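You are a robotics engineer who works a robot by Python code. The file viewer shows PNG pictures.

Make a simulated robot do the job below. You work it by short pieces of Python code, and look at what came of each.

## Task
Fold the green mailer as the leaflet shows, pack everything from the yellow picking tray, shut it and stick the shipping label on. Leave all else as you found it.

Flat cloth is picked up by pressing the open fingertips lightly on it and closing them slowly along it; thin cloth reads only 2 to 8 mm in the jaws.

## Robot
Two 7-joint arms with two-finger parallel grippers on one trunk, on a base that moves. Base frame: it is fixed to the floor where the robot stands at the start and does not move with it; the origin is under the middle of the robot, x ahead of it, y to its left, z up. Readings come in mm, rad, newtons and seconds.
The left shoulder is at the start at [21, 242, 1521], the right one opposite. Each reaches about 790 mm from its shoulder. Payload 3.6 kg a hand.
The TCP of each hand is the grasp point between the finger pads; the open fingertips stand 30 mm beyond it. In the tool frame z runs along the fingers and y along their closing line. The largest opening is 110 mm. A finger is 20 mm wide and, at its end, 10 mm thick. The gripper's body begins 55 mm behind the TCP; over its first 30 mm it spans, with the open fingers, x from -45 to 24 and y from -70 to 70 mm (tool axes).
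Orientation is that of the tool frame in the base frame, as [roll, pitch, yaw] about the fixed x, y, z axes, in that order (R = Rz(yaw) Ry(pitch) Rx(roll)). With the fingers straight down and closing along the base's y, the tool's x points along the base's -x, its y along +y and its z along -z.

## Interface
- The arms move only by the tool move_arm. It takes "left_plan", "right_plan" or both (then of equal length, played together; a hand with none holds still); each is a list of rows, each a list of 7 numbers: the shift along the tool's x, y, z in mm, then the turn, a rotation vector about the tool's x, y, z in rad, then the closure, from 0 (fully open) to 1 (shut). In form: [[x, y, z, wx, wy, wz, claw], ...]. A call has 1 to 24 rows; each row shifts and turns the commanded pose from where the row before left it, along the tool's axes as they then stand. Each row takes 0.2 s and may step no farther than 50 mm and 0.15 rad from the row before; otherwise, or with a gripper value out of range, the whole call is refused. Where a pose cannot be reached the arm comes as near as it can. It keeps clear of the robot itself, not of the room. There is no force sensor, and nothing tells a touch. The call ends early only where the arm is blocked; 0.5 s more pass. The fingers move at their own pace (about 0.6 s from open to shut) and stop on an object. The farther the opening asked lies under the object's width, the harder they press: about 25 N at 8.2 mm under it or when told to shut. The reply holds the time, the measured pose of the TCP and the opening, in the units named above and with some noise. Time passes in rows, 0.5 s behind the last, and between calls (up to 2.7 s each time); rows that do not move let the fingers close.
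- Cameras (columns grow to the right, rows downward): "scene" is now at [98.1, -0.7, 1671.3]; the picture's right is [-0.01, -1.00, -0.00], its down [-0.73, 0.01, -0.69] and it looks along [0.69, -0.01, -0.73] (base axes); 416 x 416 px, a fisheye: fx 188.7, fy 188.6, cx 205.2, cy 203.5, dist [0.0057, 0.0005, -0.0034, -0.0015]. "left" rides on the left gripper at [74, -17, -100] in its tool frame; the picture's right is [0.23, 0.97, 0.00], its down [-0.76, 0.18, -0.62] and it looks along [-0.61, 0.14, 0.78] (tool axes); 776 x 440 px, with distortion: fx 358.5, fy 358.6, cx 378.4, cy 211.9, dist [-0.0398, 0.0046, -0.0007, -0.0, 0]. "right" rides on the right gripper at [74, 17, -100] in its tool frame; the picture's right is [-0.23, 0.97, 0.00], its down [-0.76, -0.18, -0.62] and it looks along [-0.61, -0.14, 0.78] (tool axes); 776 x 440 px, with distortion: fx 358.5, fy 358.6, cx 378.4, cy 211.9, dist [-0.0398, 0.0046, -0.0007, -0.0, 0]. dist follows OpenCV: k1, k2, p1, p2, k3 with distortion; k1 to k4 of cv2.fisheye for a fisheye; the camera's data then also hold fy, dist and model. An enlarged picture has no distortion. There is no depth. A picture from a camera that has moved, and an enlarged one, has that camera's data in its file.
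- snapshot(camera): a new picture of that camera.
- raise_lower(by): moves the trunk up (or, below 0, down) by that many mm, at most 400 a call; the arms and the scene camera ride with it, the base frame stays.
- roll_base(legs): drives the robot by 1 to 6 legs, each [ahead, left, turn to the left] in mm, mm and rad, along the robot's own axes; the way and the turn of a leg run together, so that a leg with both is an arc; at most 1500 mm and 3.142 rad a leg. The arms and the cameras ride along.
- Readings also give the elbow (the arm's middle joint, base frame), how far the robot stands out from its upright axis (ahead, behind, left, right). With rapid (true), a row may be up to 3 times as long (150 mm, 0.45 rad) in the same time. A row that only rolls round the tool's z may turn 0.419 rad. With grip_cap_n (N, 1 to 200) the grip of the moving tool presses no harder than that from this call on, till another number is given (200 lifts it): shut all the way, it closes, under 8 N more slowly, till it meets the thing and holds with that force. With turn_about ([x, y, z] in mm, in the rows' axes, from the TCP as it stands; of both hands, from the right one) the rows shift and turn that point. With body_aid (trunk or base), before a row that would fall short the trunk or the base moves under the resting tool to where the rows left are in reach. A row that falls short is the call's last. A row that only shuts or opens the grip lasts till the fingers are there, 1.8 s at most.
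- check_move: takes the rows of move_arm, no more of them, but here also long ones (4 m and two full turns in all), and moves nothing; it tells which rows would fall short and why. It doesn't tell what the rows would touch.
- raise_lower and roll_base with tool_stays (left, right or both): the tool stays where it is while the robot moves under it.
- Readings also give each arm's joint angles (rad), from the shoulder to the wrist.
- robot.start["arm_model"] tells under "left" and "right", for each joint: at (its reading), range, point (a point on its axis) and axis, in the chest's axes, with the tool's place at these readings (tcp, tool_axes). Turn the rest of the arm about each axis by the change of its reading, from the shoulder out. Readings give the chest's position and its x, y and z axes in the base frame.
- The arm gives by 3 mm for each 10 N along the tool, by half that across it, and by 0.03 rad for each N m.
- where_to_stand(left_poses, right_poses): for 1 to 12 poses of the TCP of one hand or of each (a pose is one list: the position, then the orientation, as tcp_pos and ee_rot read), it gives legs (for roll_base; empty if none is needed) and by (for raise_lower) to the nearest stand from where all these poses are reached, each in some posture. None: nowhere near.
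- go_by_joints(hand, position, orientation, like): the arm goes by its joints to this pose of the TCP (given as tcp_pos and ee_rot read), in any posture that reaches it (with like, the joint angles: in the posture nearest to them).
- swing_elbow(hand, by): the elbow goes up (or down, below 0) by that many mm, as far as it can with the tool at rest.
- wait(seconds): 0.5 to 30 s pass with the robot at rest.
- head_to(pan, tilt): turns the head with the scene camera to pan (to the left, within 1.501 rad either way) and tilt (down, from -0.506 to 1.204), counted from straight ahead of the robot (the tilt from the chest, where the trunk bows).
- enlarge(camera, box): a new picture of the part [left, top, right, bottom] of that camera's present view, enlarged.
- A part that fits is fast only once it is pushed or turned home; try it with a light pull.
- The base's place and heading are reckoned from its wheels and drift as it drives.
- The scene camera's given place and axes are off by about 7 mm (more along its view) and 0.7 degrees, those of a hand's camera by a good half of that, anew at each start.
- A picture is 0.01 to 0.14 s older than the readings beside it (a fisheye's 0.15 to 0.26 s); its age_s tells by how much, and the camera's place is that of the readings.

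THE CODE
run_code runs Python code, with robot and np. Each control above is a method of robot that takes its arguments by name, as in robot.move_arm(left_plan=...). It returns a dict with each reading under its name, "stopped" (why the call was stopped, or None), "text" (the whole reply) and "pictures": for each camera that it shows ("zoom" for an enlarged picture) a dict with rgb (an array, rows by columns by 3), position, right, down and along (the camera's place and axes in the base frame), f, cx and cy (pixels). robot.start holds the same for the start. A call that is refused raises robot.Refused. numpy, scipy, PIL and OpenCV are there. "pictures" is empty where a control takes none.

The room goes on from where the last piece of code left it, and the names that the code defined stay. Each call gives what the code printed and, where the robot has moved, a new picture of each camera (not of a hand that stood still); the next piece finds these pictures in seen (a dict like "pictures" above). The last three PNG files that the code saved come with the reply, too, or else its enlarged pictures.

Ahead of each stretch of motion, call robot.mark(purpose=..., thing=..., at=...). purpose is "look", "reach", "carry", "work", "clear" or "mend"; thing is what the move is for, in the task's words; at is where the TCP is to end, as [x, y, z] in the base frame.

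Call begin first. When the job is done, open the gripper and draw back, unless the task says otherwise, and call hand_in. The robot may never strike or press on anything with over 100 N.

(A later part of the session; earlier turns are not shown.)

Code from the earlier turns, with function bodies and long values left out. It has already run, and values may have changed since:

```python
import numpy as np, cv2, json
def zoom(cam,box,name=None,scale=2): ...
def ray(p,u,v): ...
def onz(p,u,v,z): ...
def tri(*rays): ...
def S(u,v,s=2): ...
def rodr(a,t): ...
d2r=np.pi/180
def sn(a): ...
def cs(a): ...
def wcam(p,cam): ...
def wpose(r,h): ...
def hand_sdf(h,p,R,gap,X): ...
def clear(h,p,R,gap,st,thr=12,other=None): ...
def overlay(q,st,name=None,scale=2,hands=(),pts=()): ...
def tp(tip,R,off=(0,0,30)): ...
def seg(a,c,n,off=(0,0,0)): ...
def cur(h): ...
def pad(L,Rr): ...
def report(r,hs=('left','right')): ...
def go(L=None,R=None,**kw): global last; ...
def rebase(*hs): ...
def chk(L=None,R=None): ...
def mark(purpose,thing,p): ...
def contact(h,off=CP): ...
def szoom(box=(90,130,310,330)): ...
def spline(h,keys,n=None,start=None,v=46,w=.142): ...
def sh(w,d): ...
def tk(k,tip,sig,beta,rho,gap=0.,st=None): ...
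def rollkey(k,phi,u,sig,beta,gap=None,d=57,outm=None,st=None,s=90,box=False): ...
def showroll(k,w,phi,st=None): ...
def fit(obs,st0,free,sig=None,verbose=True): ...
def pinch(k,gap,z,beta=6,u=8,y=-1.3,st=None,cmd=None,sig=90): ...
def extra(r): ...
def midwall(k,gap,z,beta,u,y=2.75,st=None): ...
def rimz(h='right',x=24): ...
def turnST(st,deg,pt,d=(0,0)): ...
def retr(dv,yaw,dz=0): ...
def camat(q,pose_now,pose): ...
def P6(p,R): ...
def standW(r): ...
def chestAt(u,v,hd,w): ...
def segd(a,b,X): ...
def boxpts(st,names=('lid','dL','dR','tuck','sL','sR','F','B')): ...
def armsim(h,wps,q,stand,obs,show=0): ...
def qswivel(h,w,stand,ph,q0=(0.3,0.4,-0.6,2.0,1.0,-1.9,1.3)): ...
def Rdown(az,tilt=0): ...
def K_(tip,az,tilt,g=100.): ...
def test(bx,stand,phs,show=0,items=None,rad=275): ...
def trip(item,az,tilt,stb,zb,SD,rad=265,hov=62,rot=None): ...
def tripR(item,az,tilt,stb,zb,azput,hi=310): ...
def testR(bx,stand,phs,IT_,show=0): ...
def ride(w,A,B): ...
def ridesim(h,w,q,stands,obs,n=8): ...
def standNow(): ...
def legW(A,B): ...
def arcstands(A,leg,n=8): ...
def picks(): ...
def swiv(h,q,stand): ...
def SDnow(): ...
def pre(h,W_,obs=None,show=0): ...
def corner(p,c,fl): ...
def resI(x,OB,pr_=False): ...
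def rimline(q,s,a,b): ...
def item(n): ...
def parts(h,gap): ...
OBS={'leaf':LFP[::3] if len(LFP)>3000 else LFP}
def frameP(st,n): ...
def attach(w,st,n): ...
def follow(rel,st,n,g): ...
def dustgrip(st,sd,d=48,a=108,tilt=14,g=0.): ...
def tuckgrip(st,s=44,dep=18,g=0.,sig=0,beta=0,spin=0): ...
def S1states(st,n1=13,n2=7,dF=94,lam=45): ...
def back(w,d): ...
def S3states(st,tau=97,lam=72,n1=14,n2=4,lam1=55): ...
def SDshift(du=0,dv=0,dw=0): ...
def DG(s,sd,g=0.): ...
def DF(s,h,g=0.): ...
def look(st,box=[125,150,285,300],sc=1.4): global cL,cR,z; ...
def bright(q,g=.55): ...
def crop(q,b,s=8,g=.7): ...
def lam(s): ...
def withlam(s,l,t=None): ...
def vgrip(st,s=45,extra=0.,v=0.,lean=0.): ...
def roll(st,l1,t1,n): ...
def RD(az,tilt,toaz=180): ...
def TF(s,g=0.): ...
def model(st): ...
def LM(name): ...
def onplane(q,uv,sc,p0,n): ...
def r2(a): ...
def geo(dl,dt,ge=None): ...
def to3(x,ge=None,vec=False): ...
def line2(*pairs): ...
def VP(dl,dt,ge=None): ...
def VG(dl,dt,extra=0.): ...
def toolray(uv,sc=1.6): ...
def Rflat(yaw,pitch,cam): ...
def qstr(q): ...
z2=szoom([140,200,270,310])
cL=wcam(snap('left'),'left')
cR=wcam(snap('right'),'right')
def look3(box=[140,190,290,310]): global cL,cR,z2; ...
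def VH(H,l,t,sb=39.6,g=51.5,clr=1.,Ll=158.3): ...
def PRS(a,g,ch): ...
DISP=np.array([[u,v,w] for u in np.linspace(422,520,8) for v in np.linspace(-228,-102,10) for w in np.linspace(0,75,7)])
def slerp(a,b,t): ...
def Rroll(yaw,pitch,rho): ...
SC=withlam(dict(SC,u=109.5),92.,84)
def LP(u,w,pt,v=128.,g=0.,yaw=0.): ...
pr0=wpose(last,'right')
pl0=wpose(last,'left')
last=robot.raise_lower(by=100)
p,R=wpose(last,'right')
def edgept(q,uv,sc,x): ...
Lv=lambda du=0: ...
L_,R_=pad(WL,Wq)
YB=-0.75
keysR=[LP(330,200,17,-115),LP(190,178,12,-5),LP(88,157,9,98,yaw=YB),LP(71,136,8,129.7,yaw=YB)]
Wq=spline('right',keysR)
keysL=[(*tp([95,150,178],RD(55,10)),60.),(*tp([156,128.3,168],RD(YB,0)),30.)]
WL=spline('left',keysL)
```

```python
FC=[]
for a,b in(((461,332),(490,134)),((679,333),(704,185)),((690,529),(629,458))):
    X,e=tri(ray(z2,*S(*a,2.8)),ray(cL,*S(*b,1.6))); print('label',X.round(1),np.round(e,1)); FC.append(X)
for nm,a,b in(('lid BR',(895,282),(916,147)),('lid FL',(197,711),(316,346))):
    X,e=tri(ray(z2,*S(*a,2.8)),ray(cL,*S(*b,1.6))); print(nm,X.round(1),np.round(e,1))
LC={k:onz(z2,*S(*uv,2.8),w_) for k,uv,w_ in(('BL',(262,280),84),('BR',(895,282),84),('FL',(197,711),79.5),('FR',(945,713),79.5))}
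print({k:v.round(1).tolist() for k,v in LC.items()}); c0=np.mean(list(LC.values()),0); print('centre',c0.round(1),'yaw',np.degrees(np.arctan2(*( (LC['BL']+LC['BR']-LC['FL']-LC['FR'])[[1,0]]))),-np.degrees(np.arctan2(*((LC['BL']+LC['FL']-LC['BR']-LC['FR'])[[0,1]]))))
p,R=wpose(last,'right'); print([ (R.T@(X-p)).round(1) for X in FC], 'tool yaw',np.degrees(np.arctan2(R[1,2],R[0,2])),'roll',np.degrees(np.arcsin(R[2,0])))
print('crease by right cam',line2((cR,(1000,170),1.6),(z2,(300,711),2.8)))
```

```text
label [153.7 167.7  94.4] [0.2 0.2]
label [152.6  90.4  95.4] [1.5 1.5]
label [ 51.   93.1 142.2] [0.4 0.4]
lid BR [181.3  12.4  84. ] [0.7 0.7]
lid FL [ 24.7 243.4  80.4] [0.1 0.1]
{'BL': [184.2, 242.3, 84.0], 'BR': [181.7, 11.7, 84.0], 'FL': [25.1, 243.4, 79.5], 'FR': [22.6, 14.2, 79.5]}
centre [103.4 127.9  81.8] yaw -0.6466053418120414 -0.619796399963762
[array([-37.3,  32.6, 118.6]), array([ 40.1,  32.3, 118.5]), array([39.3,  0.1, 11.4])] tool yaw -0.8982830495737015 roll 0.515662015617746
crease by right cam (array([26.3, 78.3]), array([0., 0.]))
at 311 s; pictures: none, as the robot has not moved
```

```python
LCn=np.array([103.6,127.9]); YB=-0.63; eu=np.array([cs(YB),sn(YB)])
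def lidw(u): return 84.-(183-u)*4.5/159
far=np.array([160.6,83.9]); BRt=np.array([0.9,-2.4,-2.6]); Rc=rodr([1,0,0],0.006)
def LAY(wt,pt,rad=76.4):
    wj=wt-19.4*sn(pt); uj=far[0]-np.sqrt(rad**2-(wj-far[1])**2); ut=uj-19.4*cs(pt)
    v=LCn[1]+(ut-LCn[0])*np.tan(YB*d2r)+1.2; R_=Rc@Rflat(YB,pt,-1); return sh((*tp([ut,v,wt],R_),0.),BRt)
A=[sh(LAY(128,8,76.2),(0,0,3))]+[LAY(*k) for k in((121,9),(112,10.5),(103,12),(95,13))]
for w in A: print((w[0]+w[1]@[0,0,30]-BRt).round(1),clear('right',*sh(w,-BRt),SC,thr=12))
cl=cur('left'); hl=(*tp([142,128.6,118],RD(YB,0)),30.)
WL=[cl,cl]+seg(cl,hl,3)
mark('carry',"the shipping label",A[-1][0])
r=go(L=WL,R=A); print(contact('right',(0,0,30)),contact('left',(0,0,30)))
look3([150,205,255,300])
```

```text
[ 77.4 129.4 131. ] 
[ 73.1 129.4 121. ] 
[ 69.2 129.5 112. ] 
[ 66.7 129.5 103. ] 
[ 65.6 129.5  95. ] tip+/lid:7 fin+/lid:9 fin+/F:9 fin+/tuck:10
t 312.6 stopped: None | []
 left: tcp [141.4 127.6 148.8] err [-0.6 -1.   0.8] rot [1. 4. 2.] gap 30.0 q [1.361, 0.106, -1.625, 1.203, 1.843, -1.672, -1.532] elbow [-10. 370. 396.]
 right: tcp [ 36.2 128.4 100. ] err [-1.1  1.   0.8] rot [-3.  3.  3.] gap 0.1 q [0.169, 0.134, -1.175, 1.651, -0.778, -1.421, 0.325] elbow [-261. -135.  174.]
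[ 65.4 128.1  93.2] [141.3 127.6 118.8]
at 313 s; pictures: scene, right, left, a.png, b.png, c.png
```

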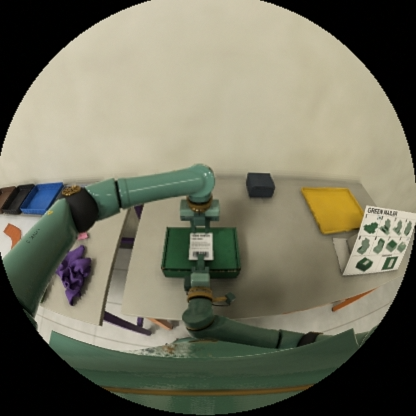

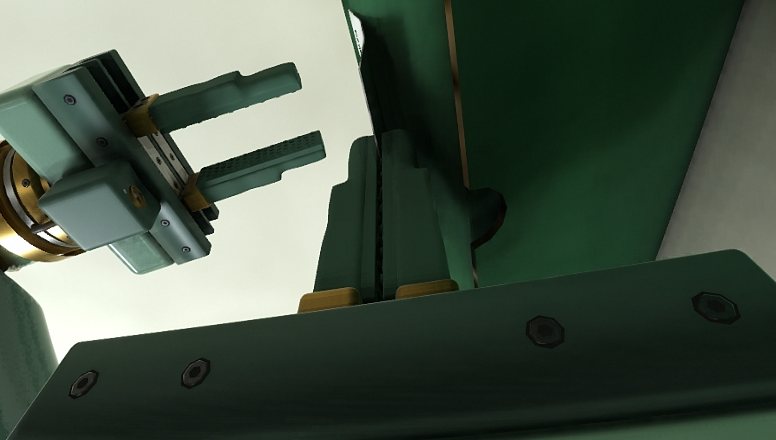

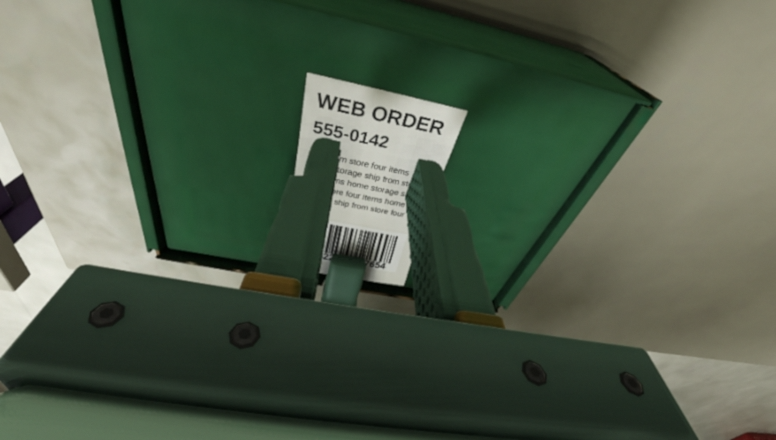

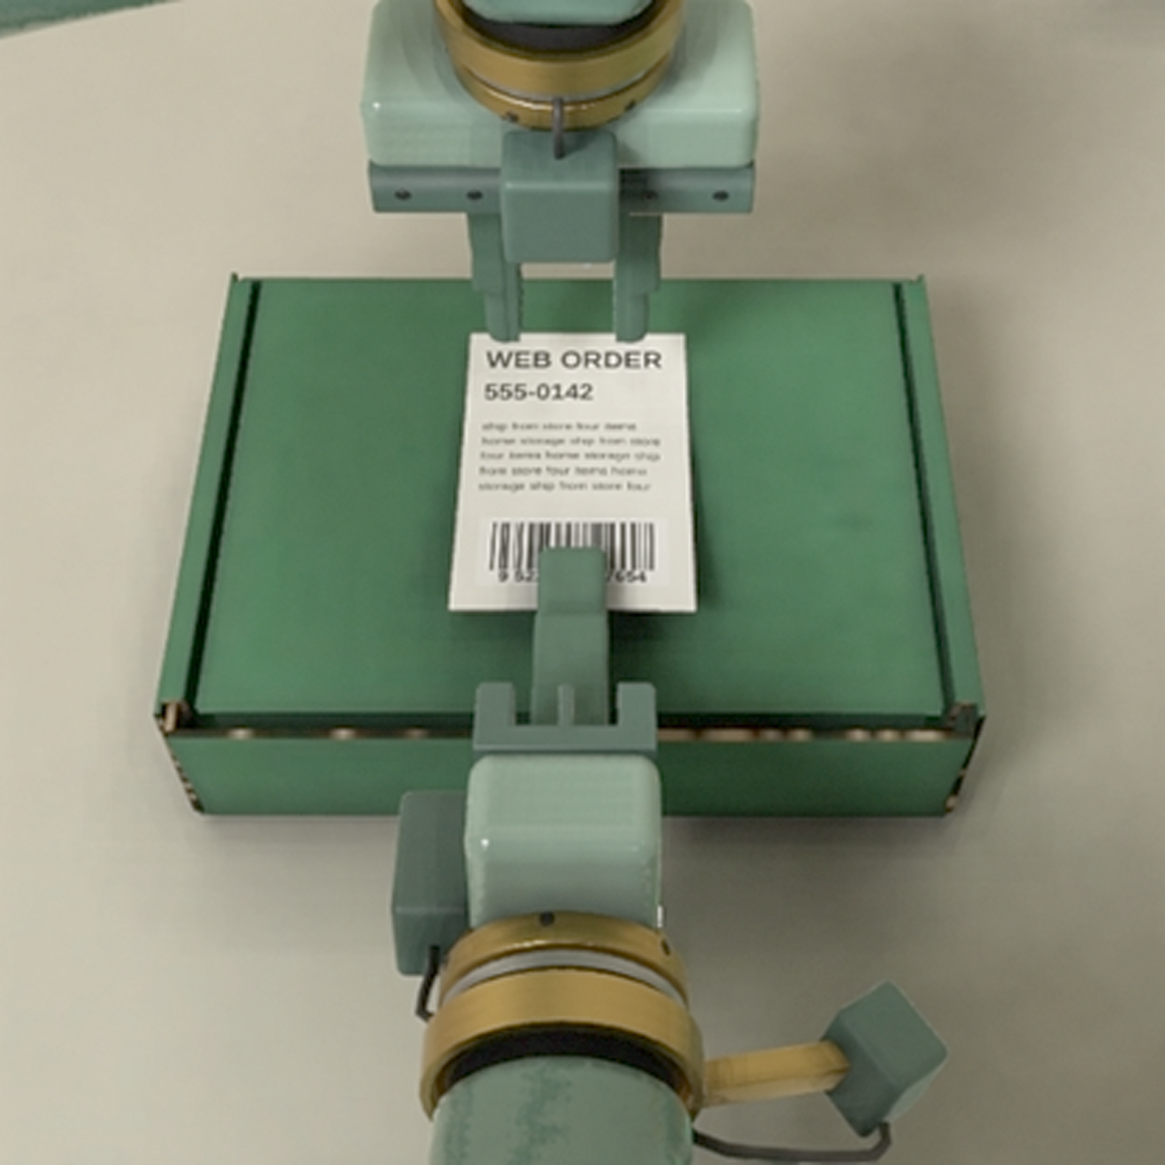

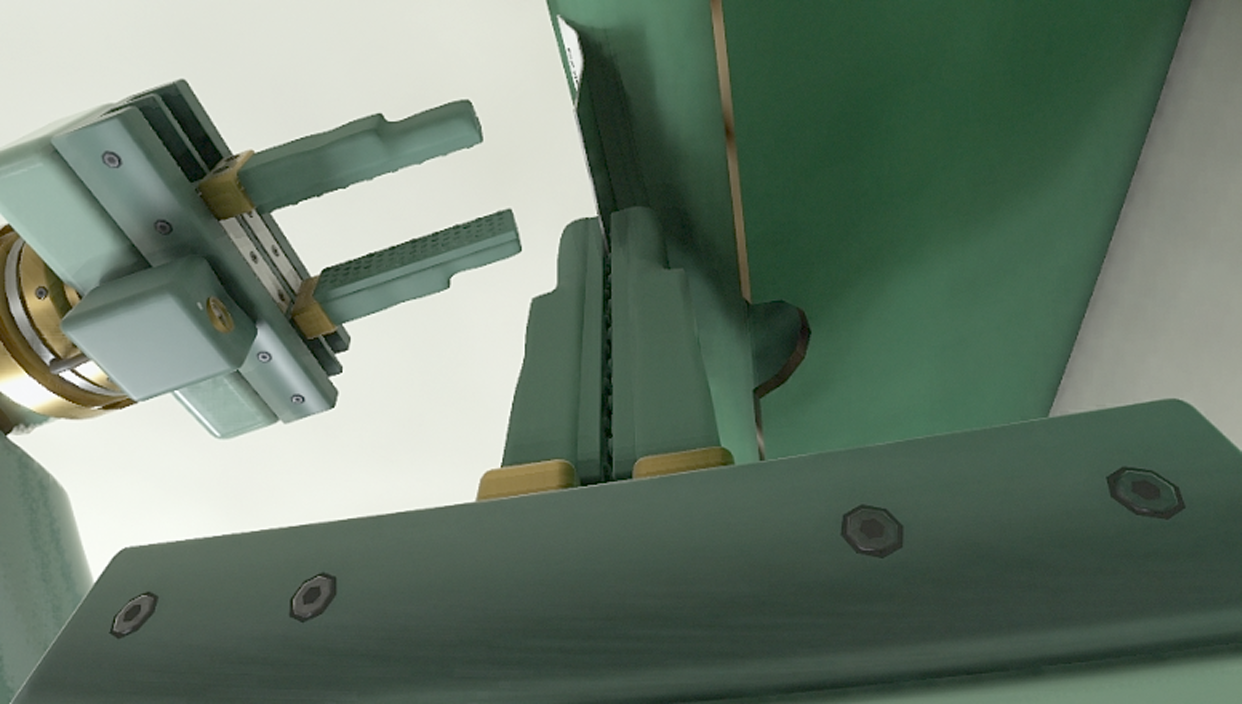

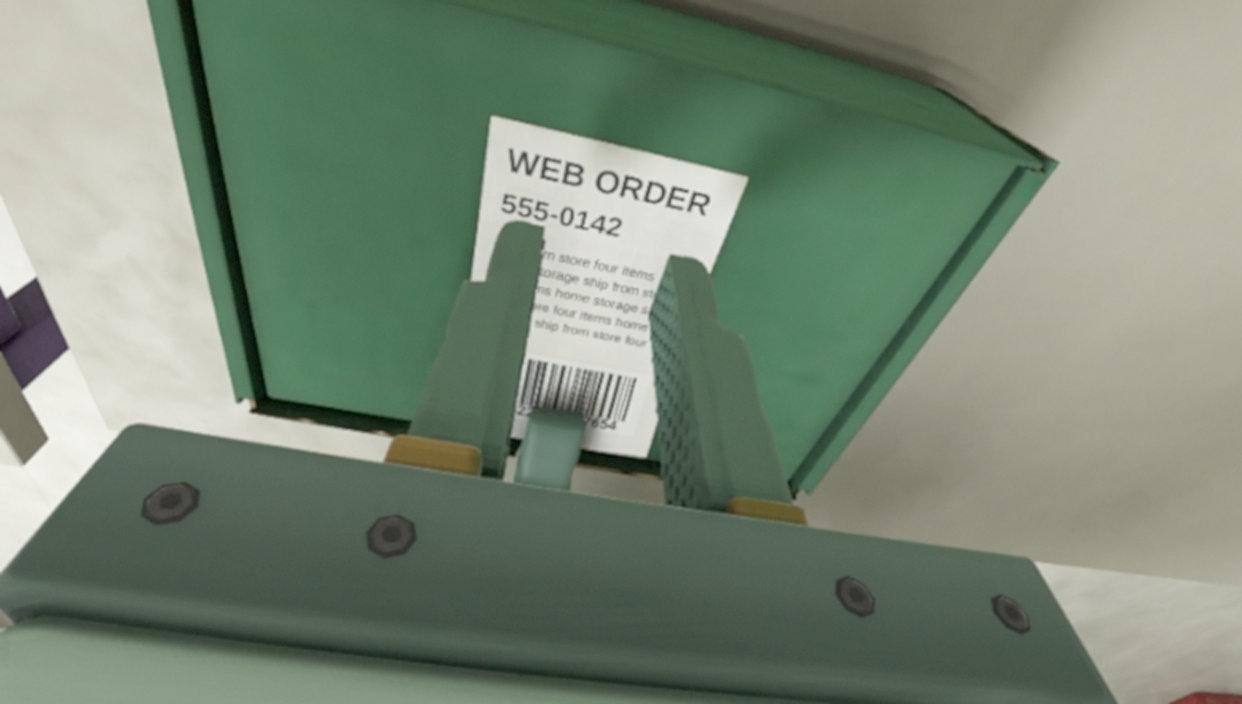

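```python
for a,b in(((471,334),(491,116)),((685,334),(748,178))):
    X,e=tri(ray(z2,*S(*a,2.8)),ray(cL,*S(*b,1.6))); print('label far',X.round(1),np.round(e,1))
print('front',onz(z2,*S(449,609,2.8),97.4).round(1),onz(z2,*S(696,611,2.8),97.4).round(1))
RL=RD(YB,2.5); BLf=np.array([0.5,0.8,-0.5])
def DAB(u,w): return sh((*tp([u,LCn[1]+(u-LCn[0])*np.tan(YB*d2r),w],RL),30.),BLf)
mark('work',"the shipping label",DAB(141,80)[0])
r=go(L=[DAB(141,95),DAB(141,85),DAB(141,80.3)]); print(contact('left',(0,0,30)))
look3([150,205,255,300])
```

```text
label far [160.9 164.6  82.8] [1.2 1.2]
label far [160.3  89.2  83.4] [0.3 0.3]
front [ 48.9 167.   97.4] [47.7 90.6 97.4]
t 313.5 stopped: None | []
 left: tcp [141.3 129.6 112.1] err [1.1 1.3 2.3] rot [1. 3. 2.] gap 30.2 q [1.292, 0.096, -1.644, 1.173, 1.712, -1.581, -1.56] elbow [-14. 365. 375.]
 right: tcp [ 36.  128.5 100.1] err [-1.3  1.1  0.9] rot [-3.  3.  5.] gap 0.1 q [0.169, 0.134, -1.175, 1.651, -0.777, -1.421, 0.323] elbow [-261. -135.  174.]
[142.5 129.6  82.1]
at 313 s; pictures: scene, left, a.png, b.png, c.png
```

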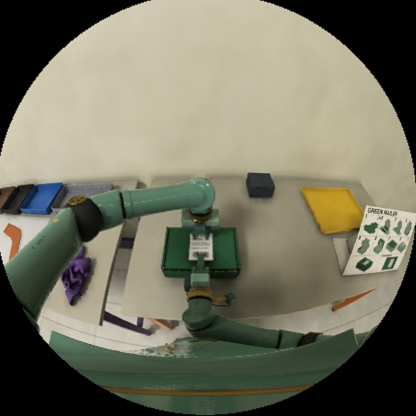

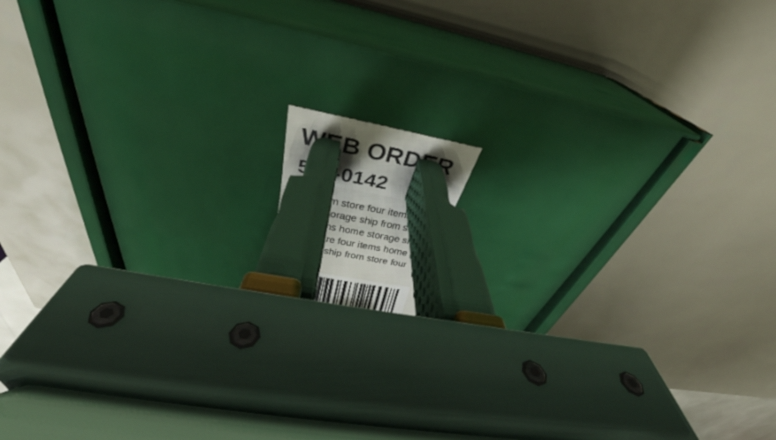

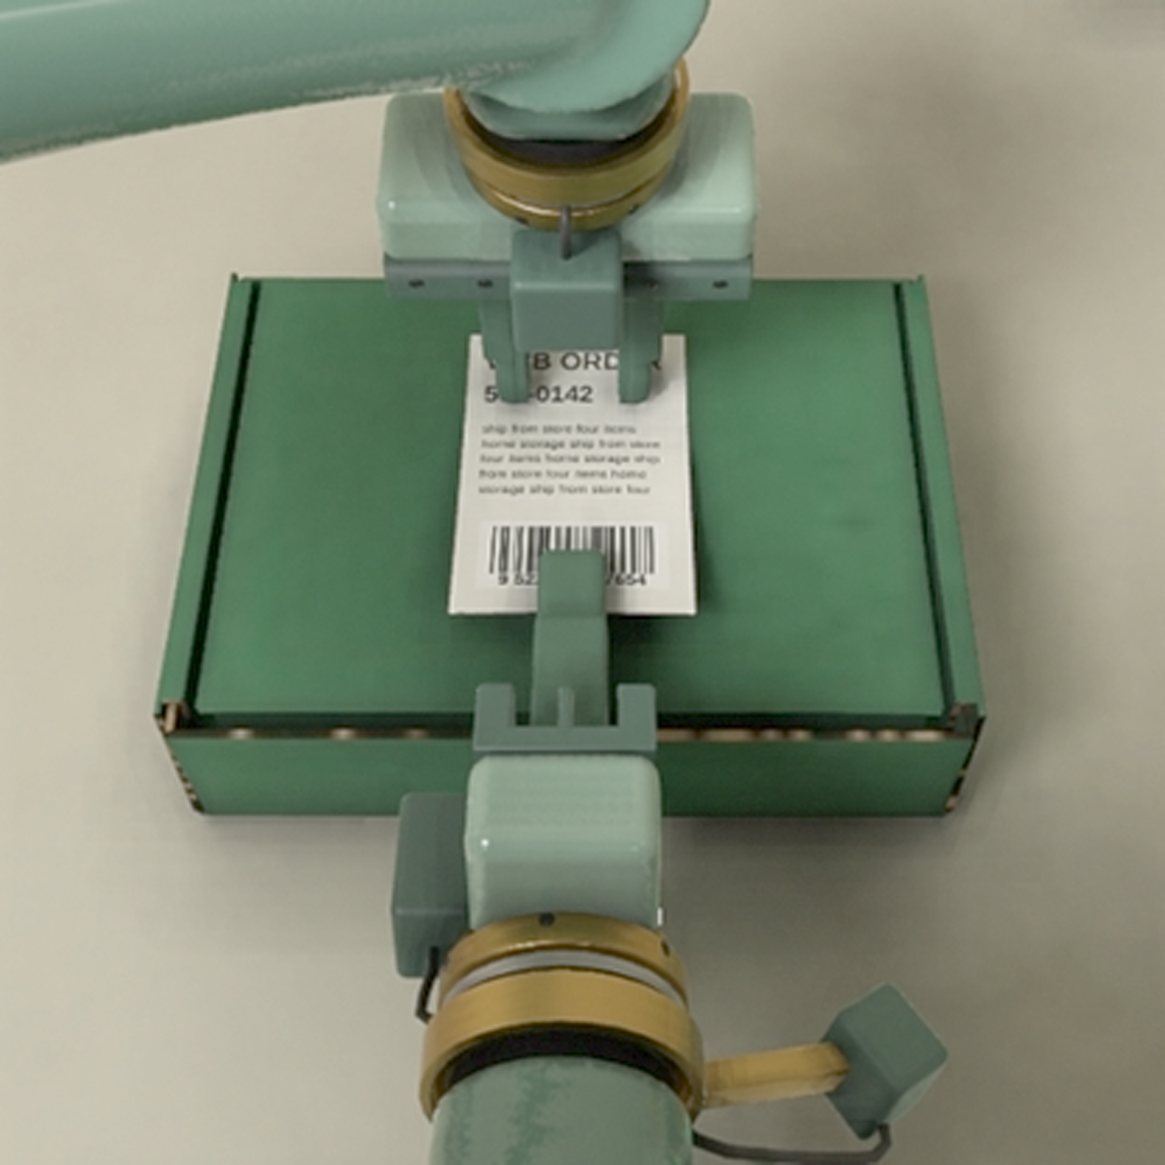

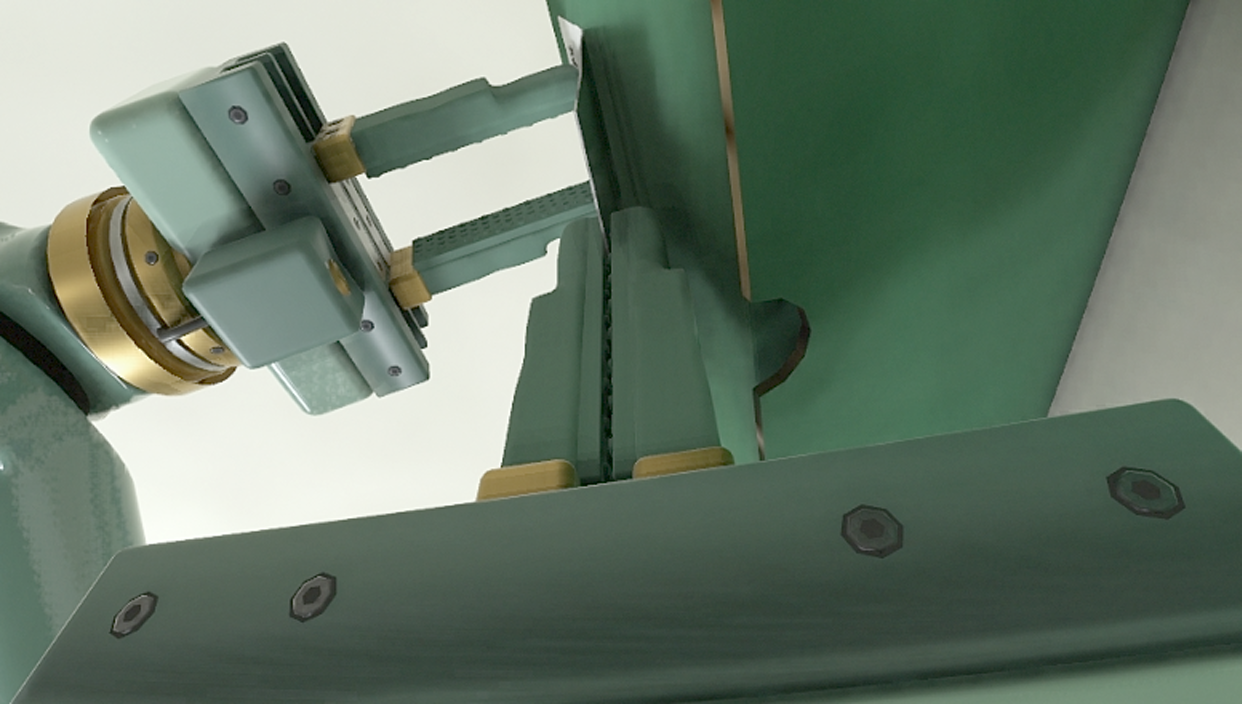

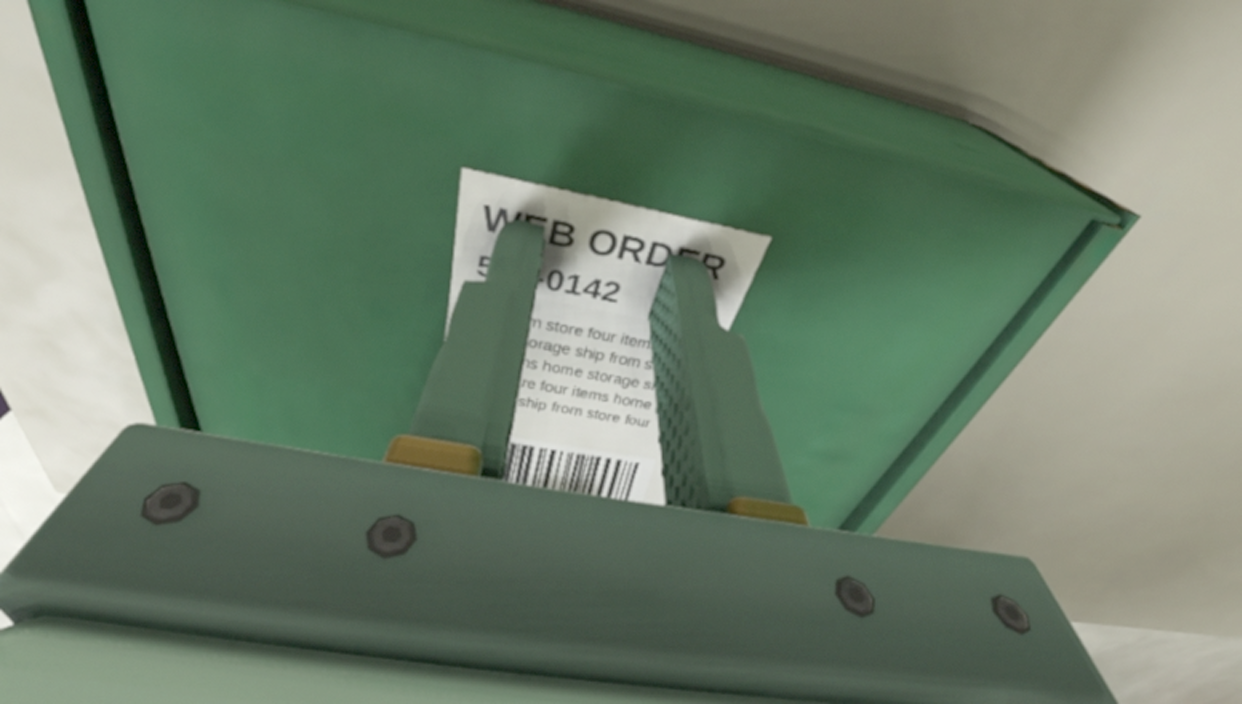

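```python
c=cur('right'); o1=(c[0]+[0,0,2.5],c[1],7.); o2=back(o1,14); o3=(back(o1,27)[0],c[1],8.)
endR=(*tp([60,-130,175],Rflat(8,20,-1)),60.)
Wr=[o1,o2,o3]+spline('right',[(o3[0]+[-3,-30,16],c[1],14.),endR],start=o3); pre('right',Wr,{'leaf':OBS['leaf']})
for w in Wr: print(w[0].round(),clear('right',*w,SC,thr=14,other=('left',*cur('left'))))
WL=[DAB(141,78.3)]; chk(WL,Wr)
```

```text
10 rows {'lim': (16, 8)} swivel 86 [ 0.1  1.1 -0.9  2.4 -0.4 -1.1  0.3]
[ 37. 127. 102.] tip+/lid:4 fin+/lid:6 fin+/F:6 fin+/tuck:7 tip+/tuck:13
[ 24. 128. 105.] fin+/F:6 tip+/lid:7 fin+/lid:12 fin+/tuck:12 tip+/F:12 tip+/tuck:13
[ 11. 128. 108.] tip+/lid:10 fin+/F:11 tip+/F:11 tip+/tuck:12
[  8.  93. 126.] 
[  8.  57. 139.] 
[ 10.  20. 152.] 
[ 12. -17. 164.] 
[ 17. -55. 174.] 
[ 23. -94. 181.] 
[  32. -134.  185.] 
10 rows: every row is in reach
at 313 s; pictures: scene
```

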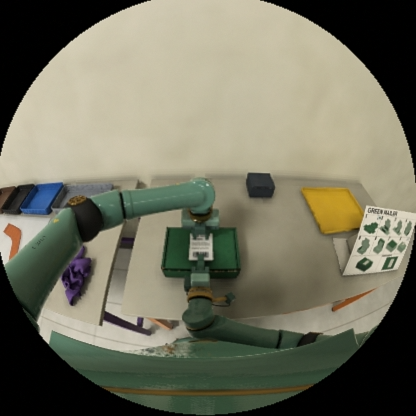

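```python
endR=(*tp([72,-80,135],Rflat(28,12,-1)),100.)
Wr=[o1,o2,o3]+spline('right',[(o3[0]+[-3,-30,16],c[1],12.),(*tp([42,-10,138],Rflat(14,12,-1)),45.),endR],start=o3); pre('right',Wr,{'leaf':OBS['leaf']})
cls=[clear('right',*w,SC,thr=14,other=('left',*cur('left'))) for w in Wr[3:]]; print(cls)
assert not any(cls)
mark('clear',"the shipping label",endR[0])
r=go(L=WL,R=Wr); print(contact('left',(0,0,30)))
look3([150,205,255,300])
```

```text
9 rows {} swivel 95 [ 0.3  1.1 -1.2  2.  -1.1 -0.7  0.7]
['', '', '', '', '', '']
t 315.7 stopped: None | []
 left: tcp [141.2 129.5 112. ] err [1.  1.2 4.2] rot [ 0.  1. -0.] gap 30.2 q [1.292, 0.094, -1.642, 1.173, 1.712, -1.581, -1.56] elbow [-14. 366. 374.]
 right: tcp [ 47.3 -93.7 142.6] err [1.3 0.1 1.4] rot [-7.  3.  5.] gap 100.2 q [0.281, 1.114, -1.152, 2.058, -1.065, -0.661, 0.665] elbow [-258. -390.  330.]
[142.5 129.5  82. ]
at 316 s; pictures: scene, right, a.png, b.png, c.png
```

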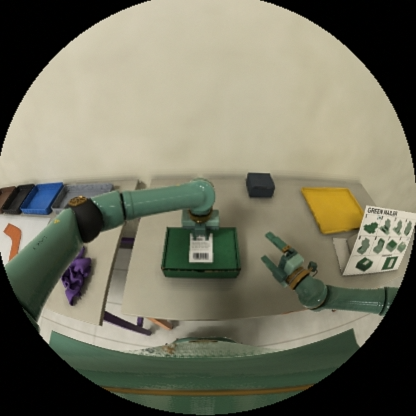

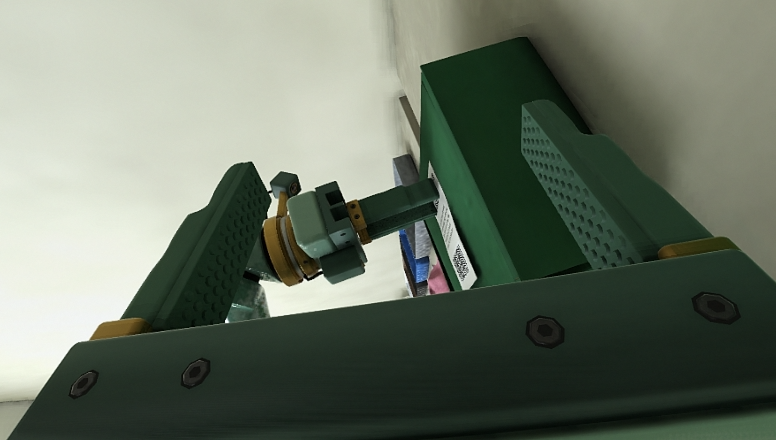

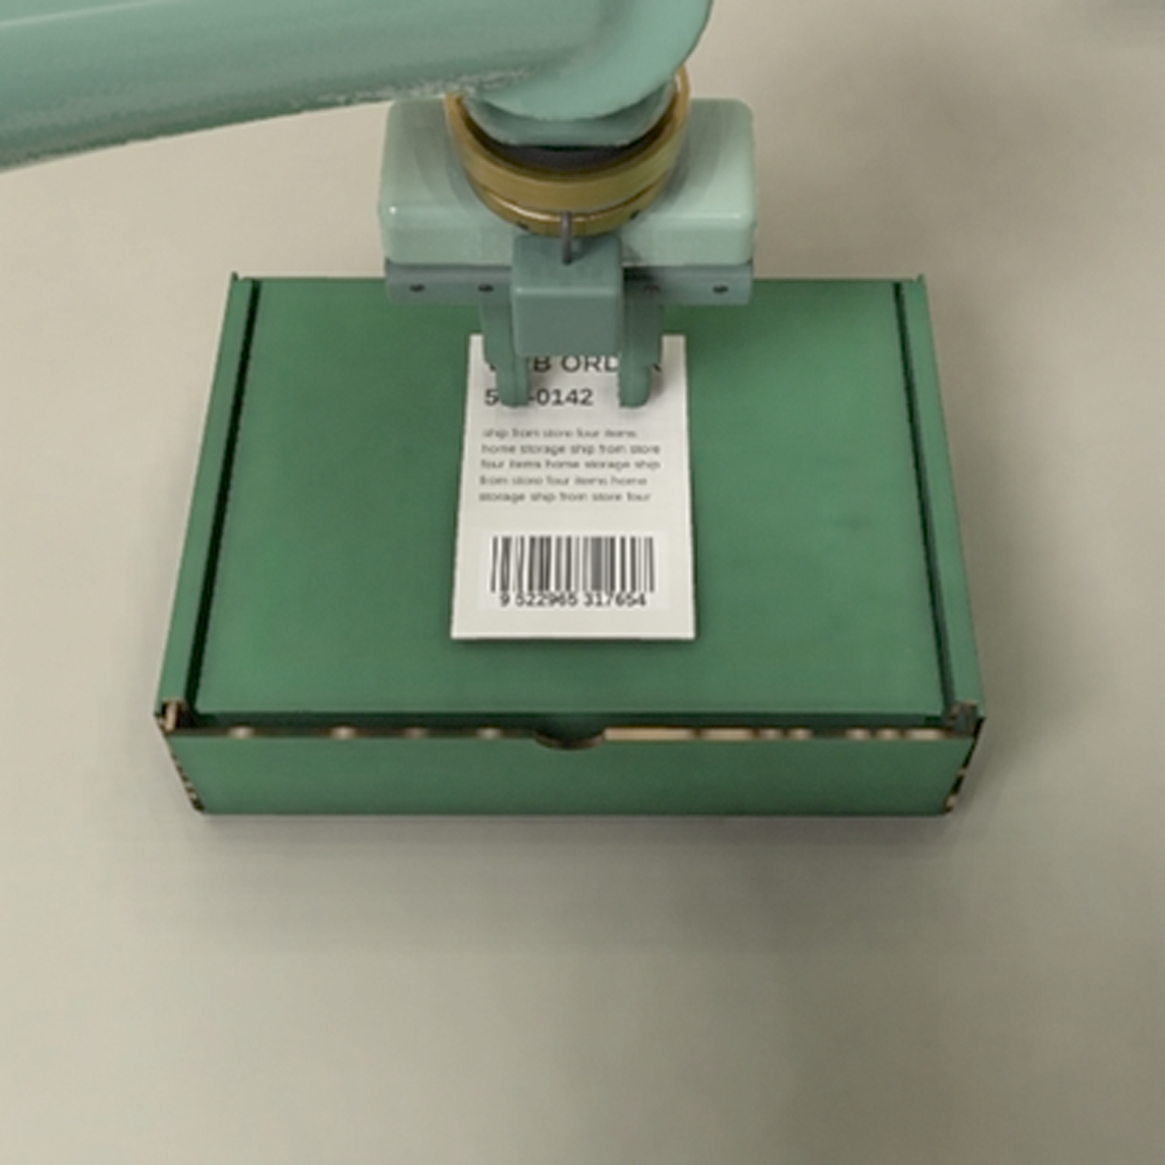

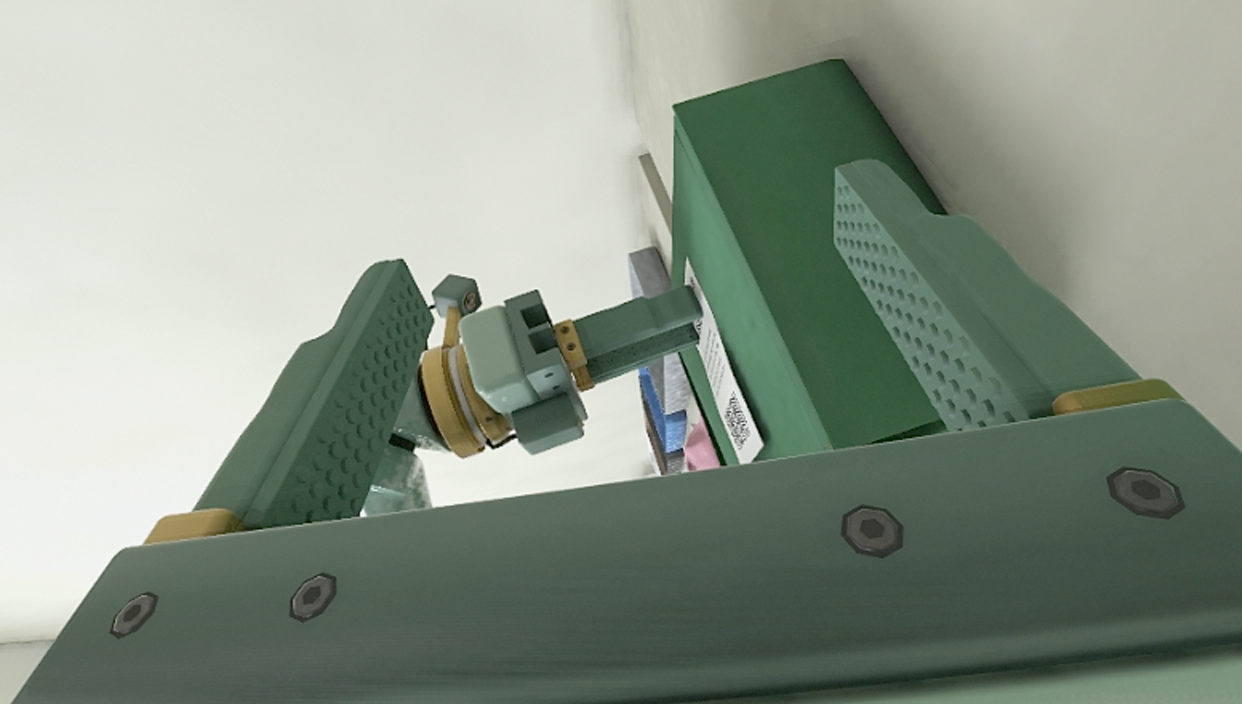

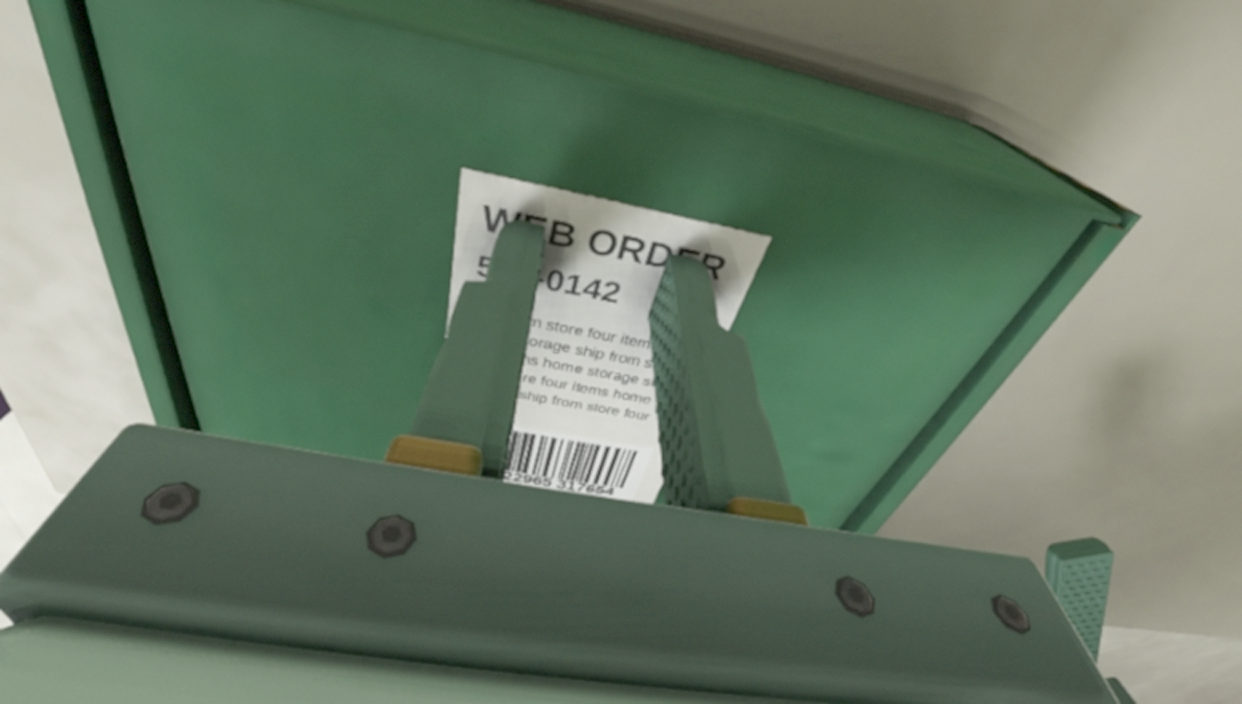

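```python
BLf=np.array([-0.5,-0.8,-0.5])
mark('work',"the shipping label",DAB(103.6,77)[0])
r=go(L=[DAB(139,89),DAB(122,93),DAB(104,88),DAB(103.6,80),DAB(103.6,76.5),DAB(103.6,76.5)]); print(contact('left',(0,0,30)))
zr=wcam(zoom('right',[380,120,560,300]),'right'); overlay(bright(zr,.7),None,'b.png',1.7)
z2=szoom([150,205,255,300]); overlay(bright(z2,.6),None,'a.png',2.8)
```

```text
t 317.0 stopped: None | []
 left: tcp [ 98.4 127.5 110.9] err [-3.4  0.4  4.9] rot [-1. -2.  4.] gap 29.9 q [1.304, 0.157, -1.702, 1.386, 1.686, -1.576, -1.396] elbow [-14. 385. 379.]
 right: tcp [ 45.9 -93.4 143.8] err [-0.2  0.4  2.6] rot [-4.  1. -0.] gap 100.2 q [0.279, 1.114, -1.15, 2.063, -1.052, -0.668, 0.66] elbow [-255. -387.  326.]
[ 99.8 127.5  80.9]
at 317 s; pictures: scene, left, b.png, a.png
```

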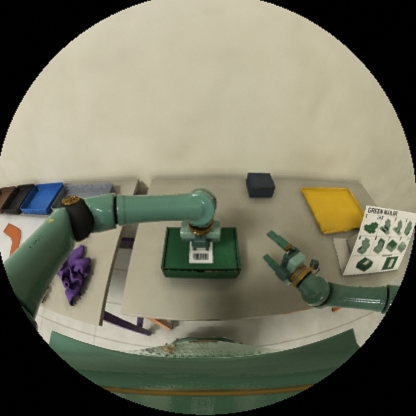

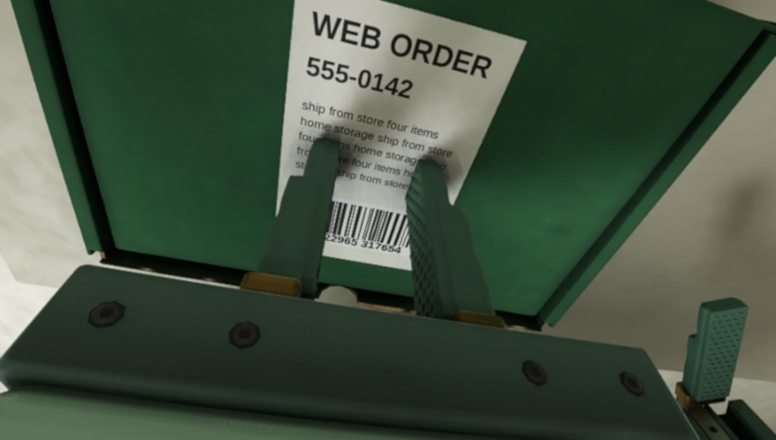

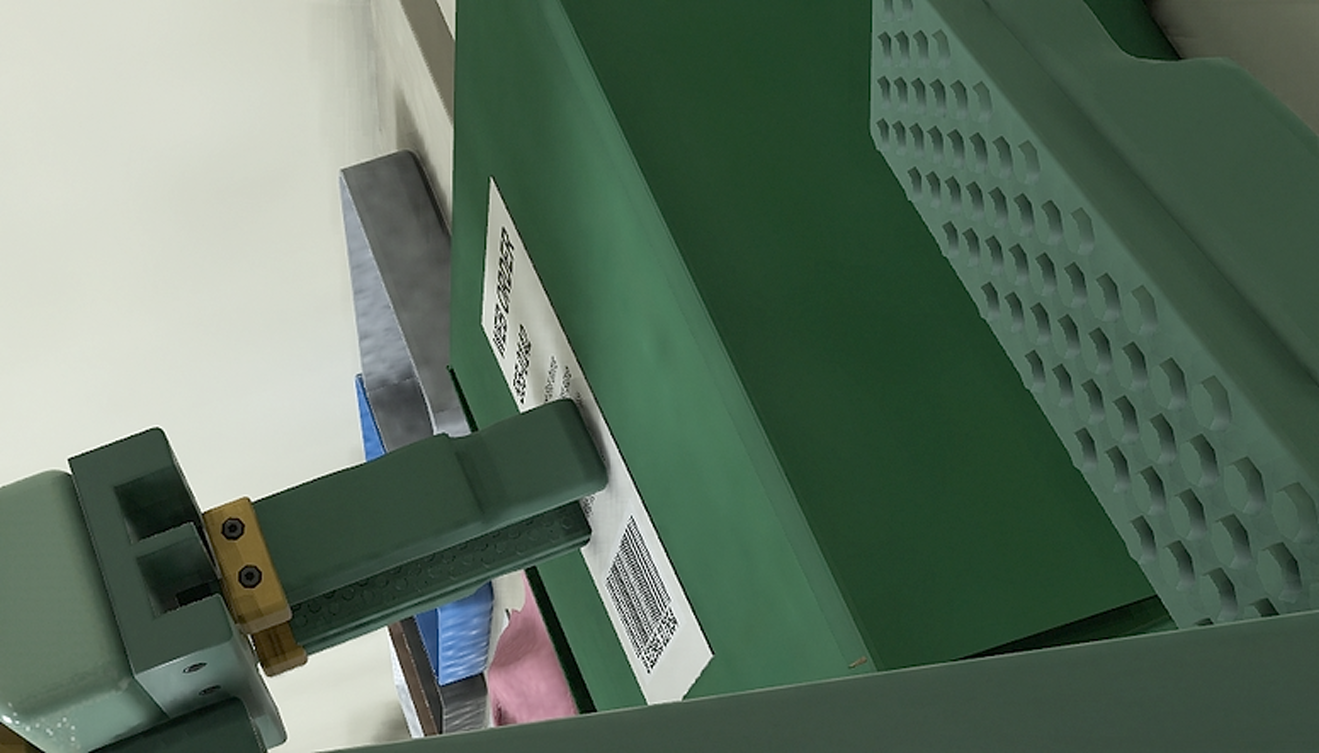

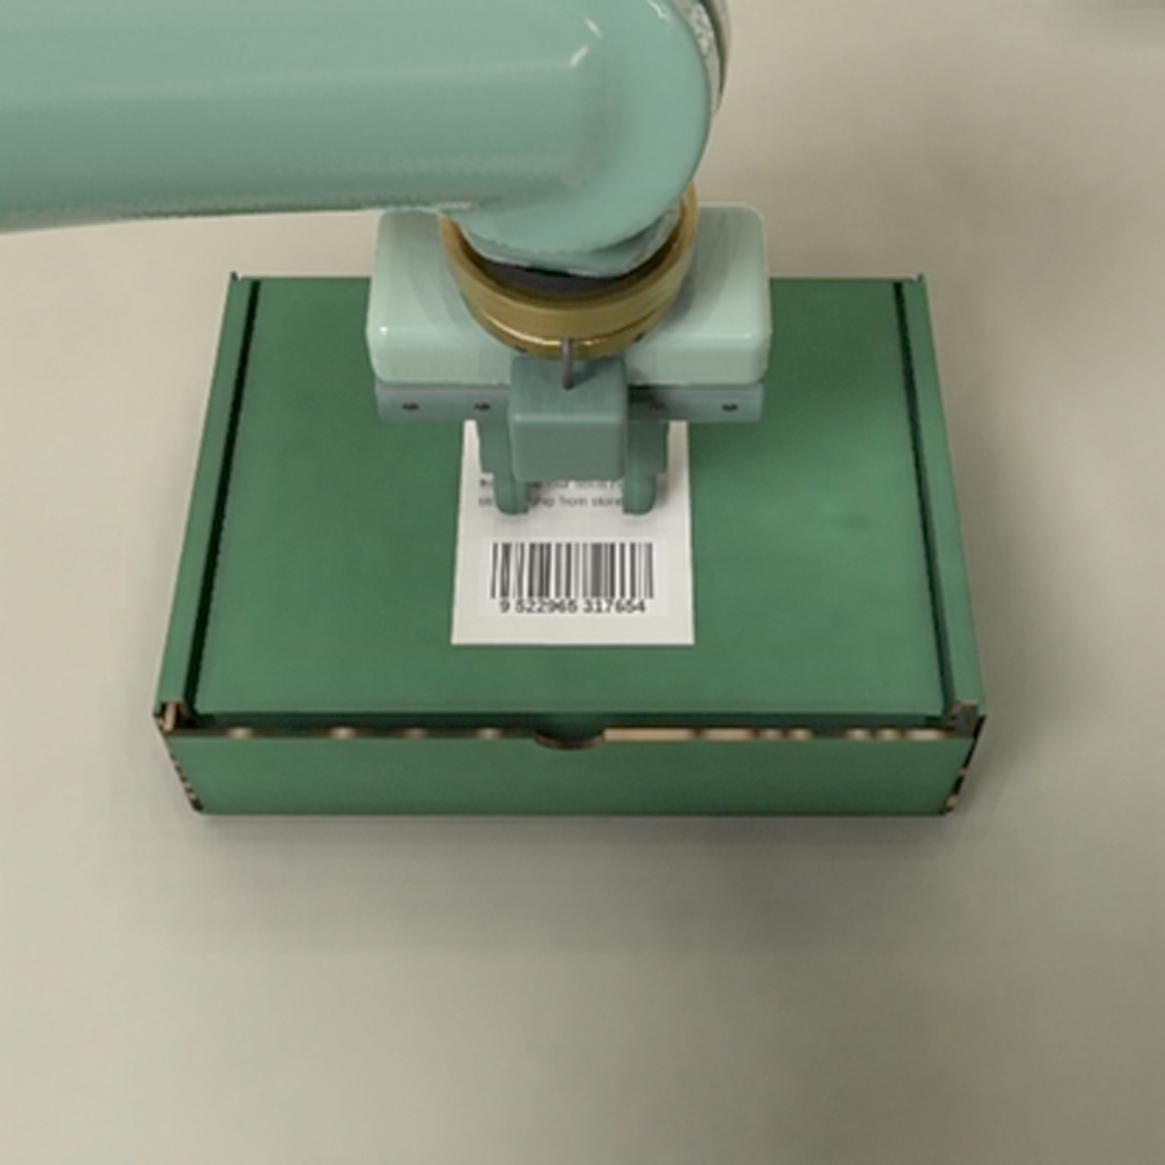

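```python
mark('work',"the shipping label",DAB(66,75)[0])
r=go(L=[DAB(102,88),DAB(85,92),DAB(67,87),DAB(66.5,79),DAB(66.5,75),DAB(66.5,75)]); print(contact('left',(0,0,30)))
zr=wcam(zoom('right',[380,120,560,300]),'right'); overlay(bright(zr,.7),None,'b.png',1.7)
z2=szoom([150,205,255,300]); overlay(bright(z2,.6),None,'a.png',2.8)
```

```text
t 318.3 stopped: None | []
 left: tcp [ 64.8 127.5 109.5] err [0.1 0.  5. ] rot [-2. -3.  2.] gap 29.9 q [1.3, 0.19, -1.735, 1.534, 1.656, -1.588, -1.269] elbow [-16. 398. 375.]
 right: tcp [ 45.6 -93.3 143.9] err [-0.5  0.5  2.7] rot [-4.  1. -0.] gap 100.2 q [0.279, 1.114, -1.15, 2.063, -1.054, -0.668, 0.66] elbow [-255. -387.  326.]
[ 66.2 127.5  79.5]
at 318 s; pictures: scene, left, b.png, a.png
```

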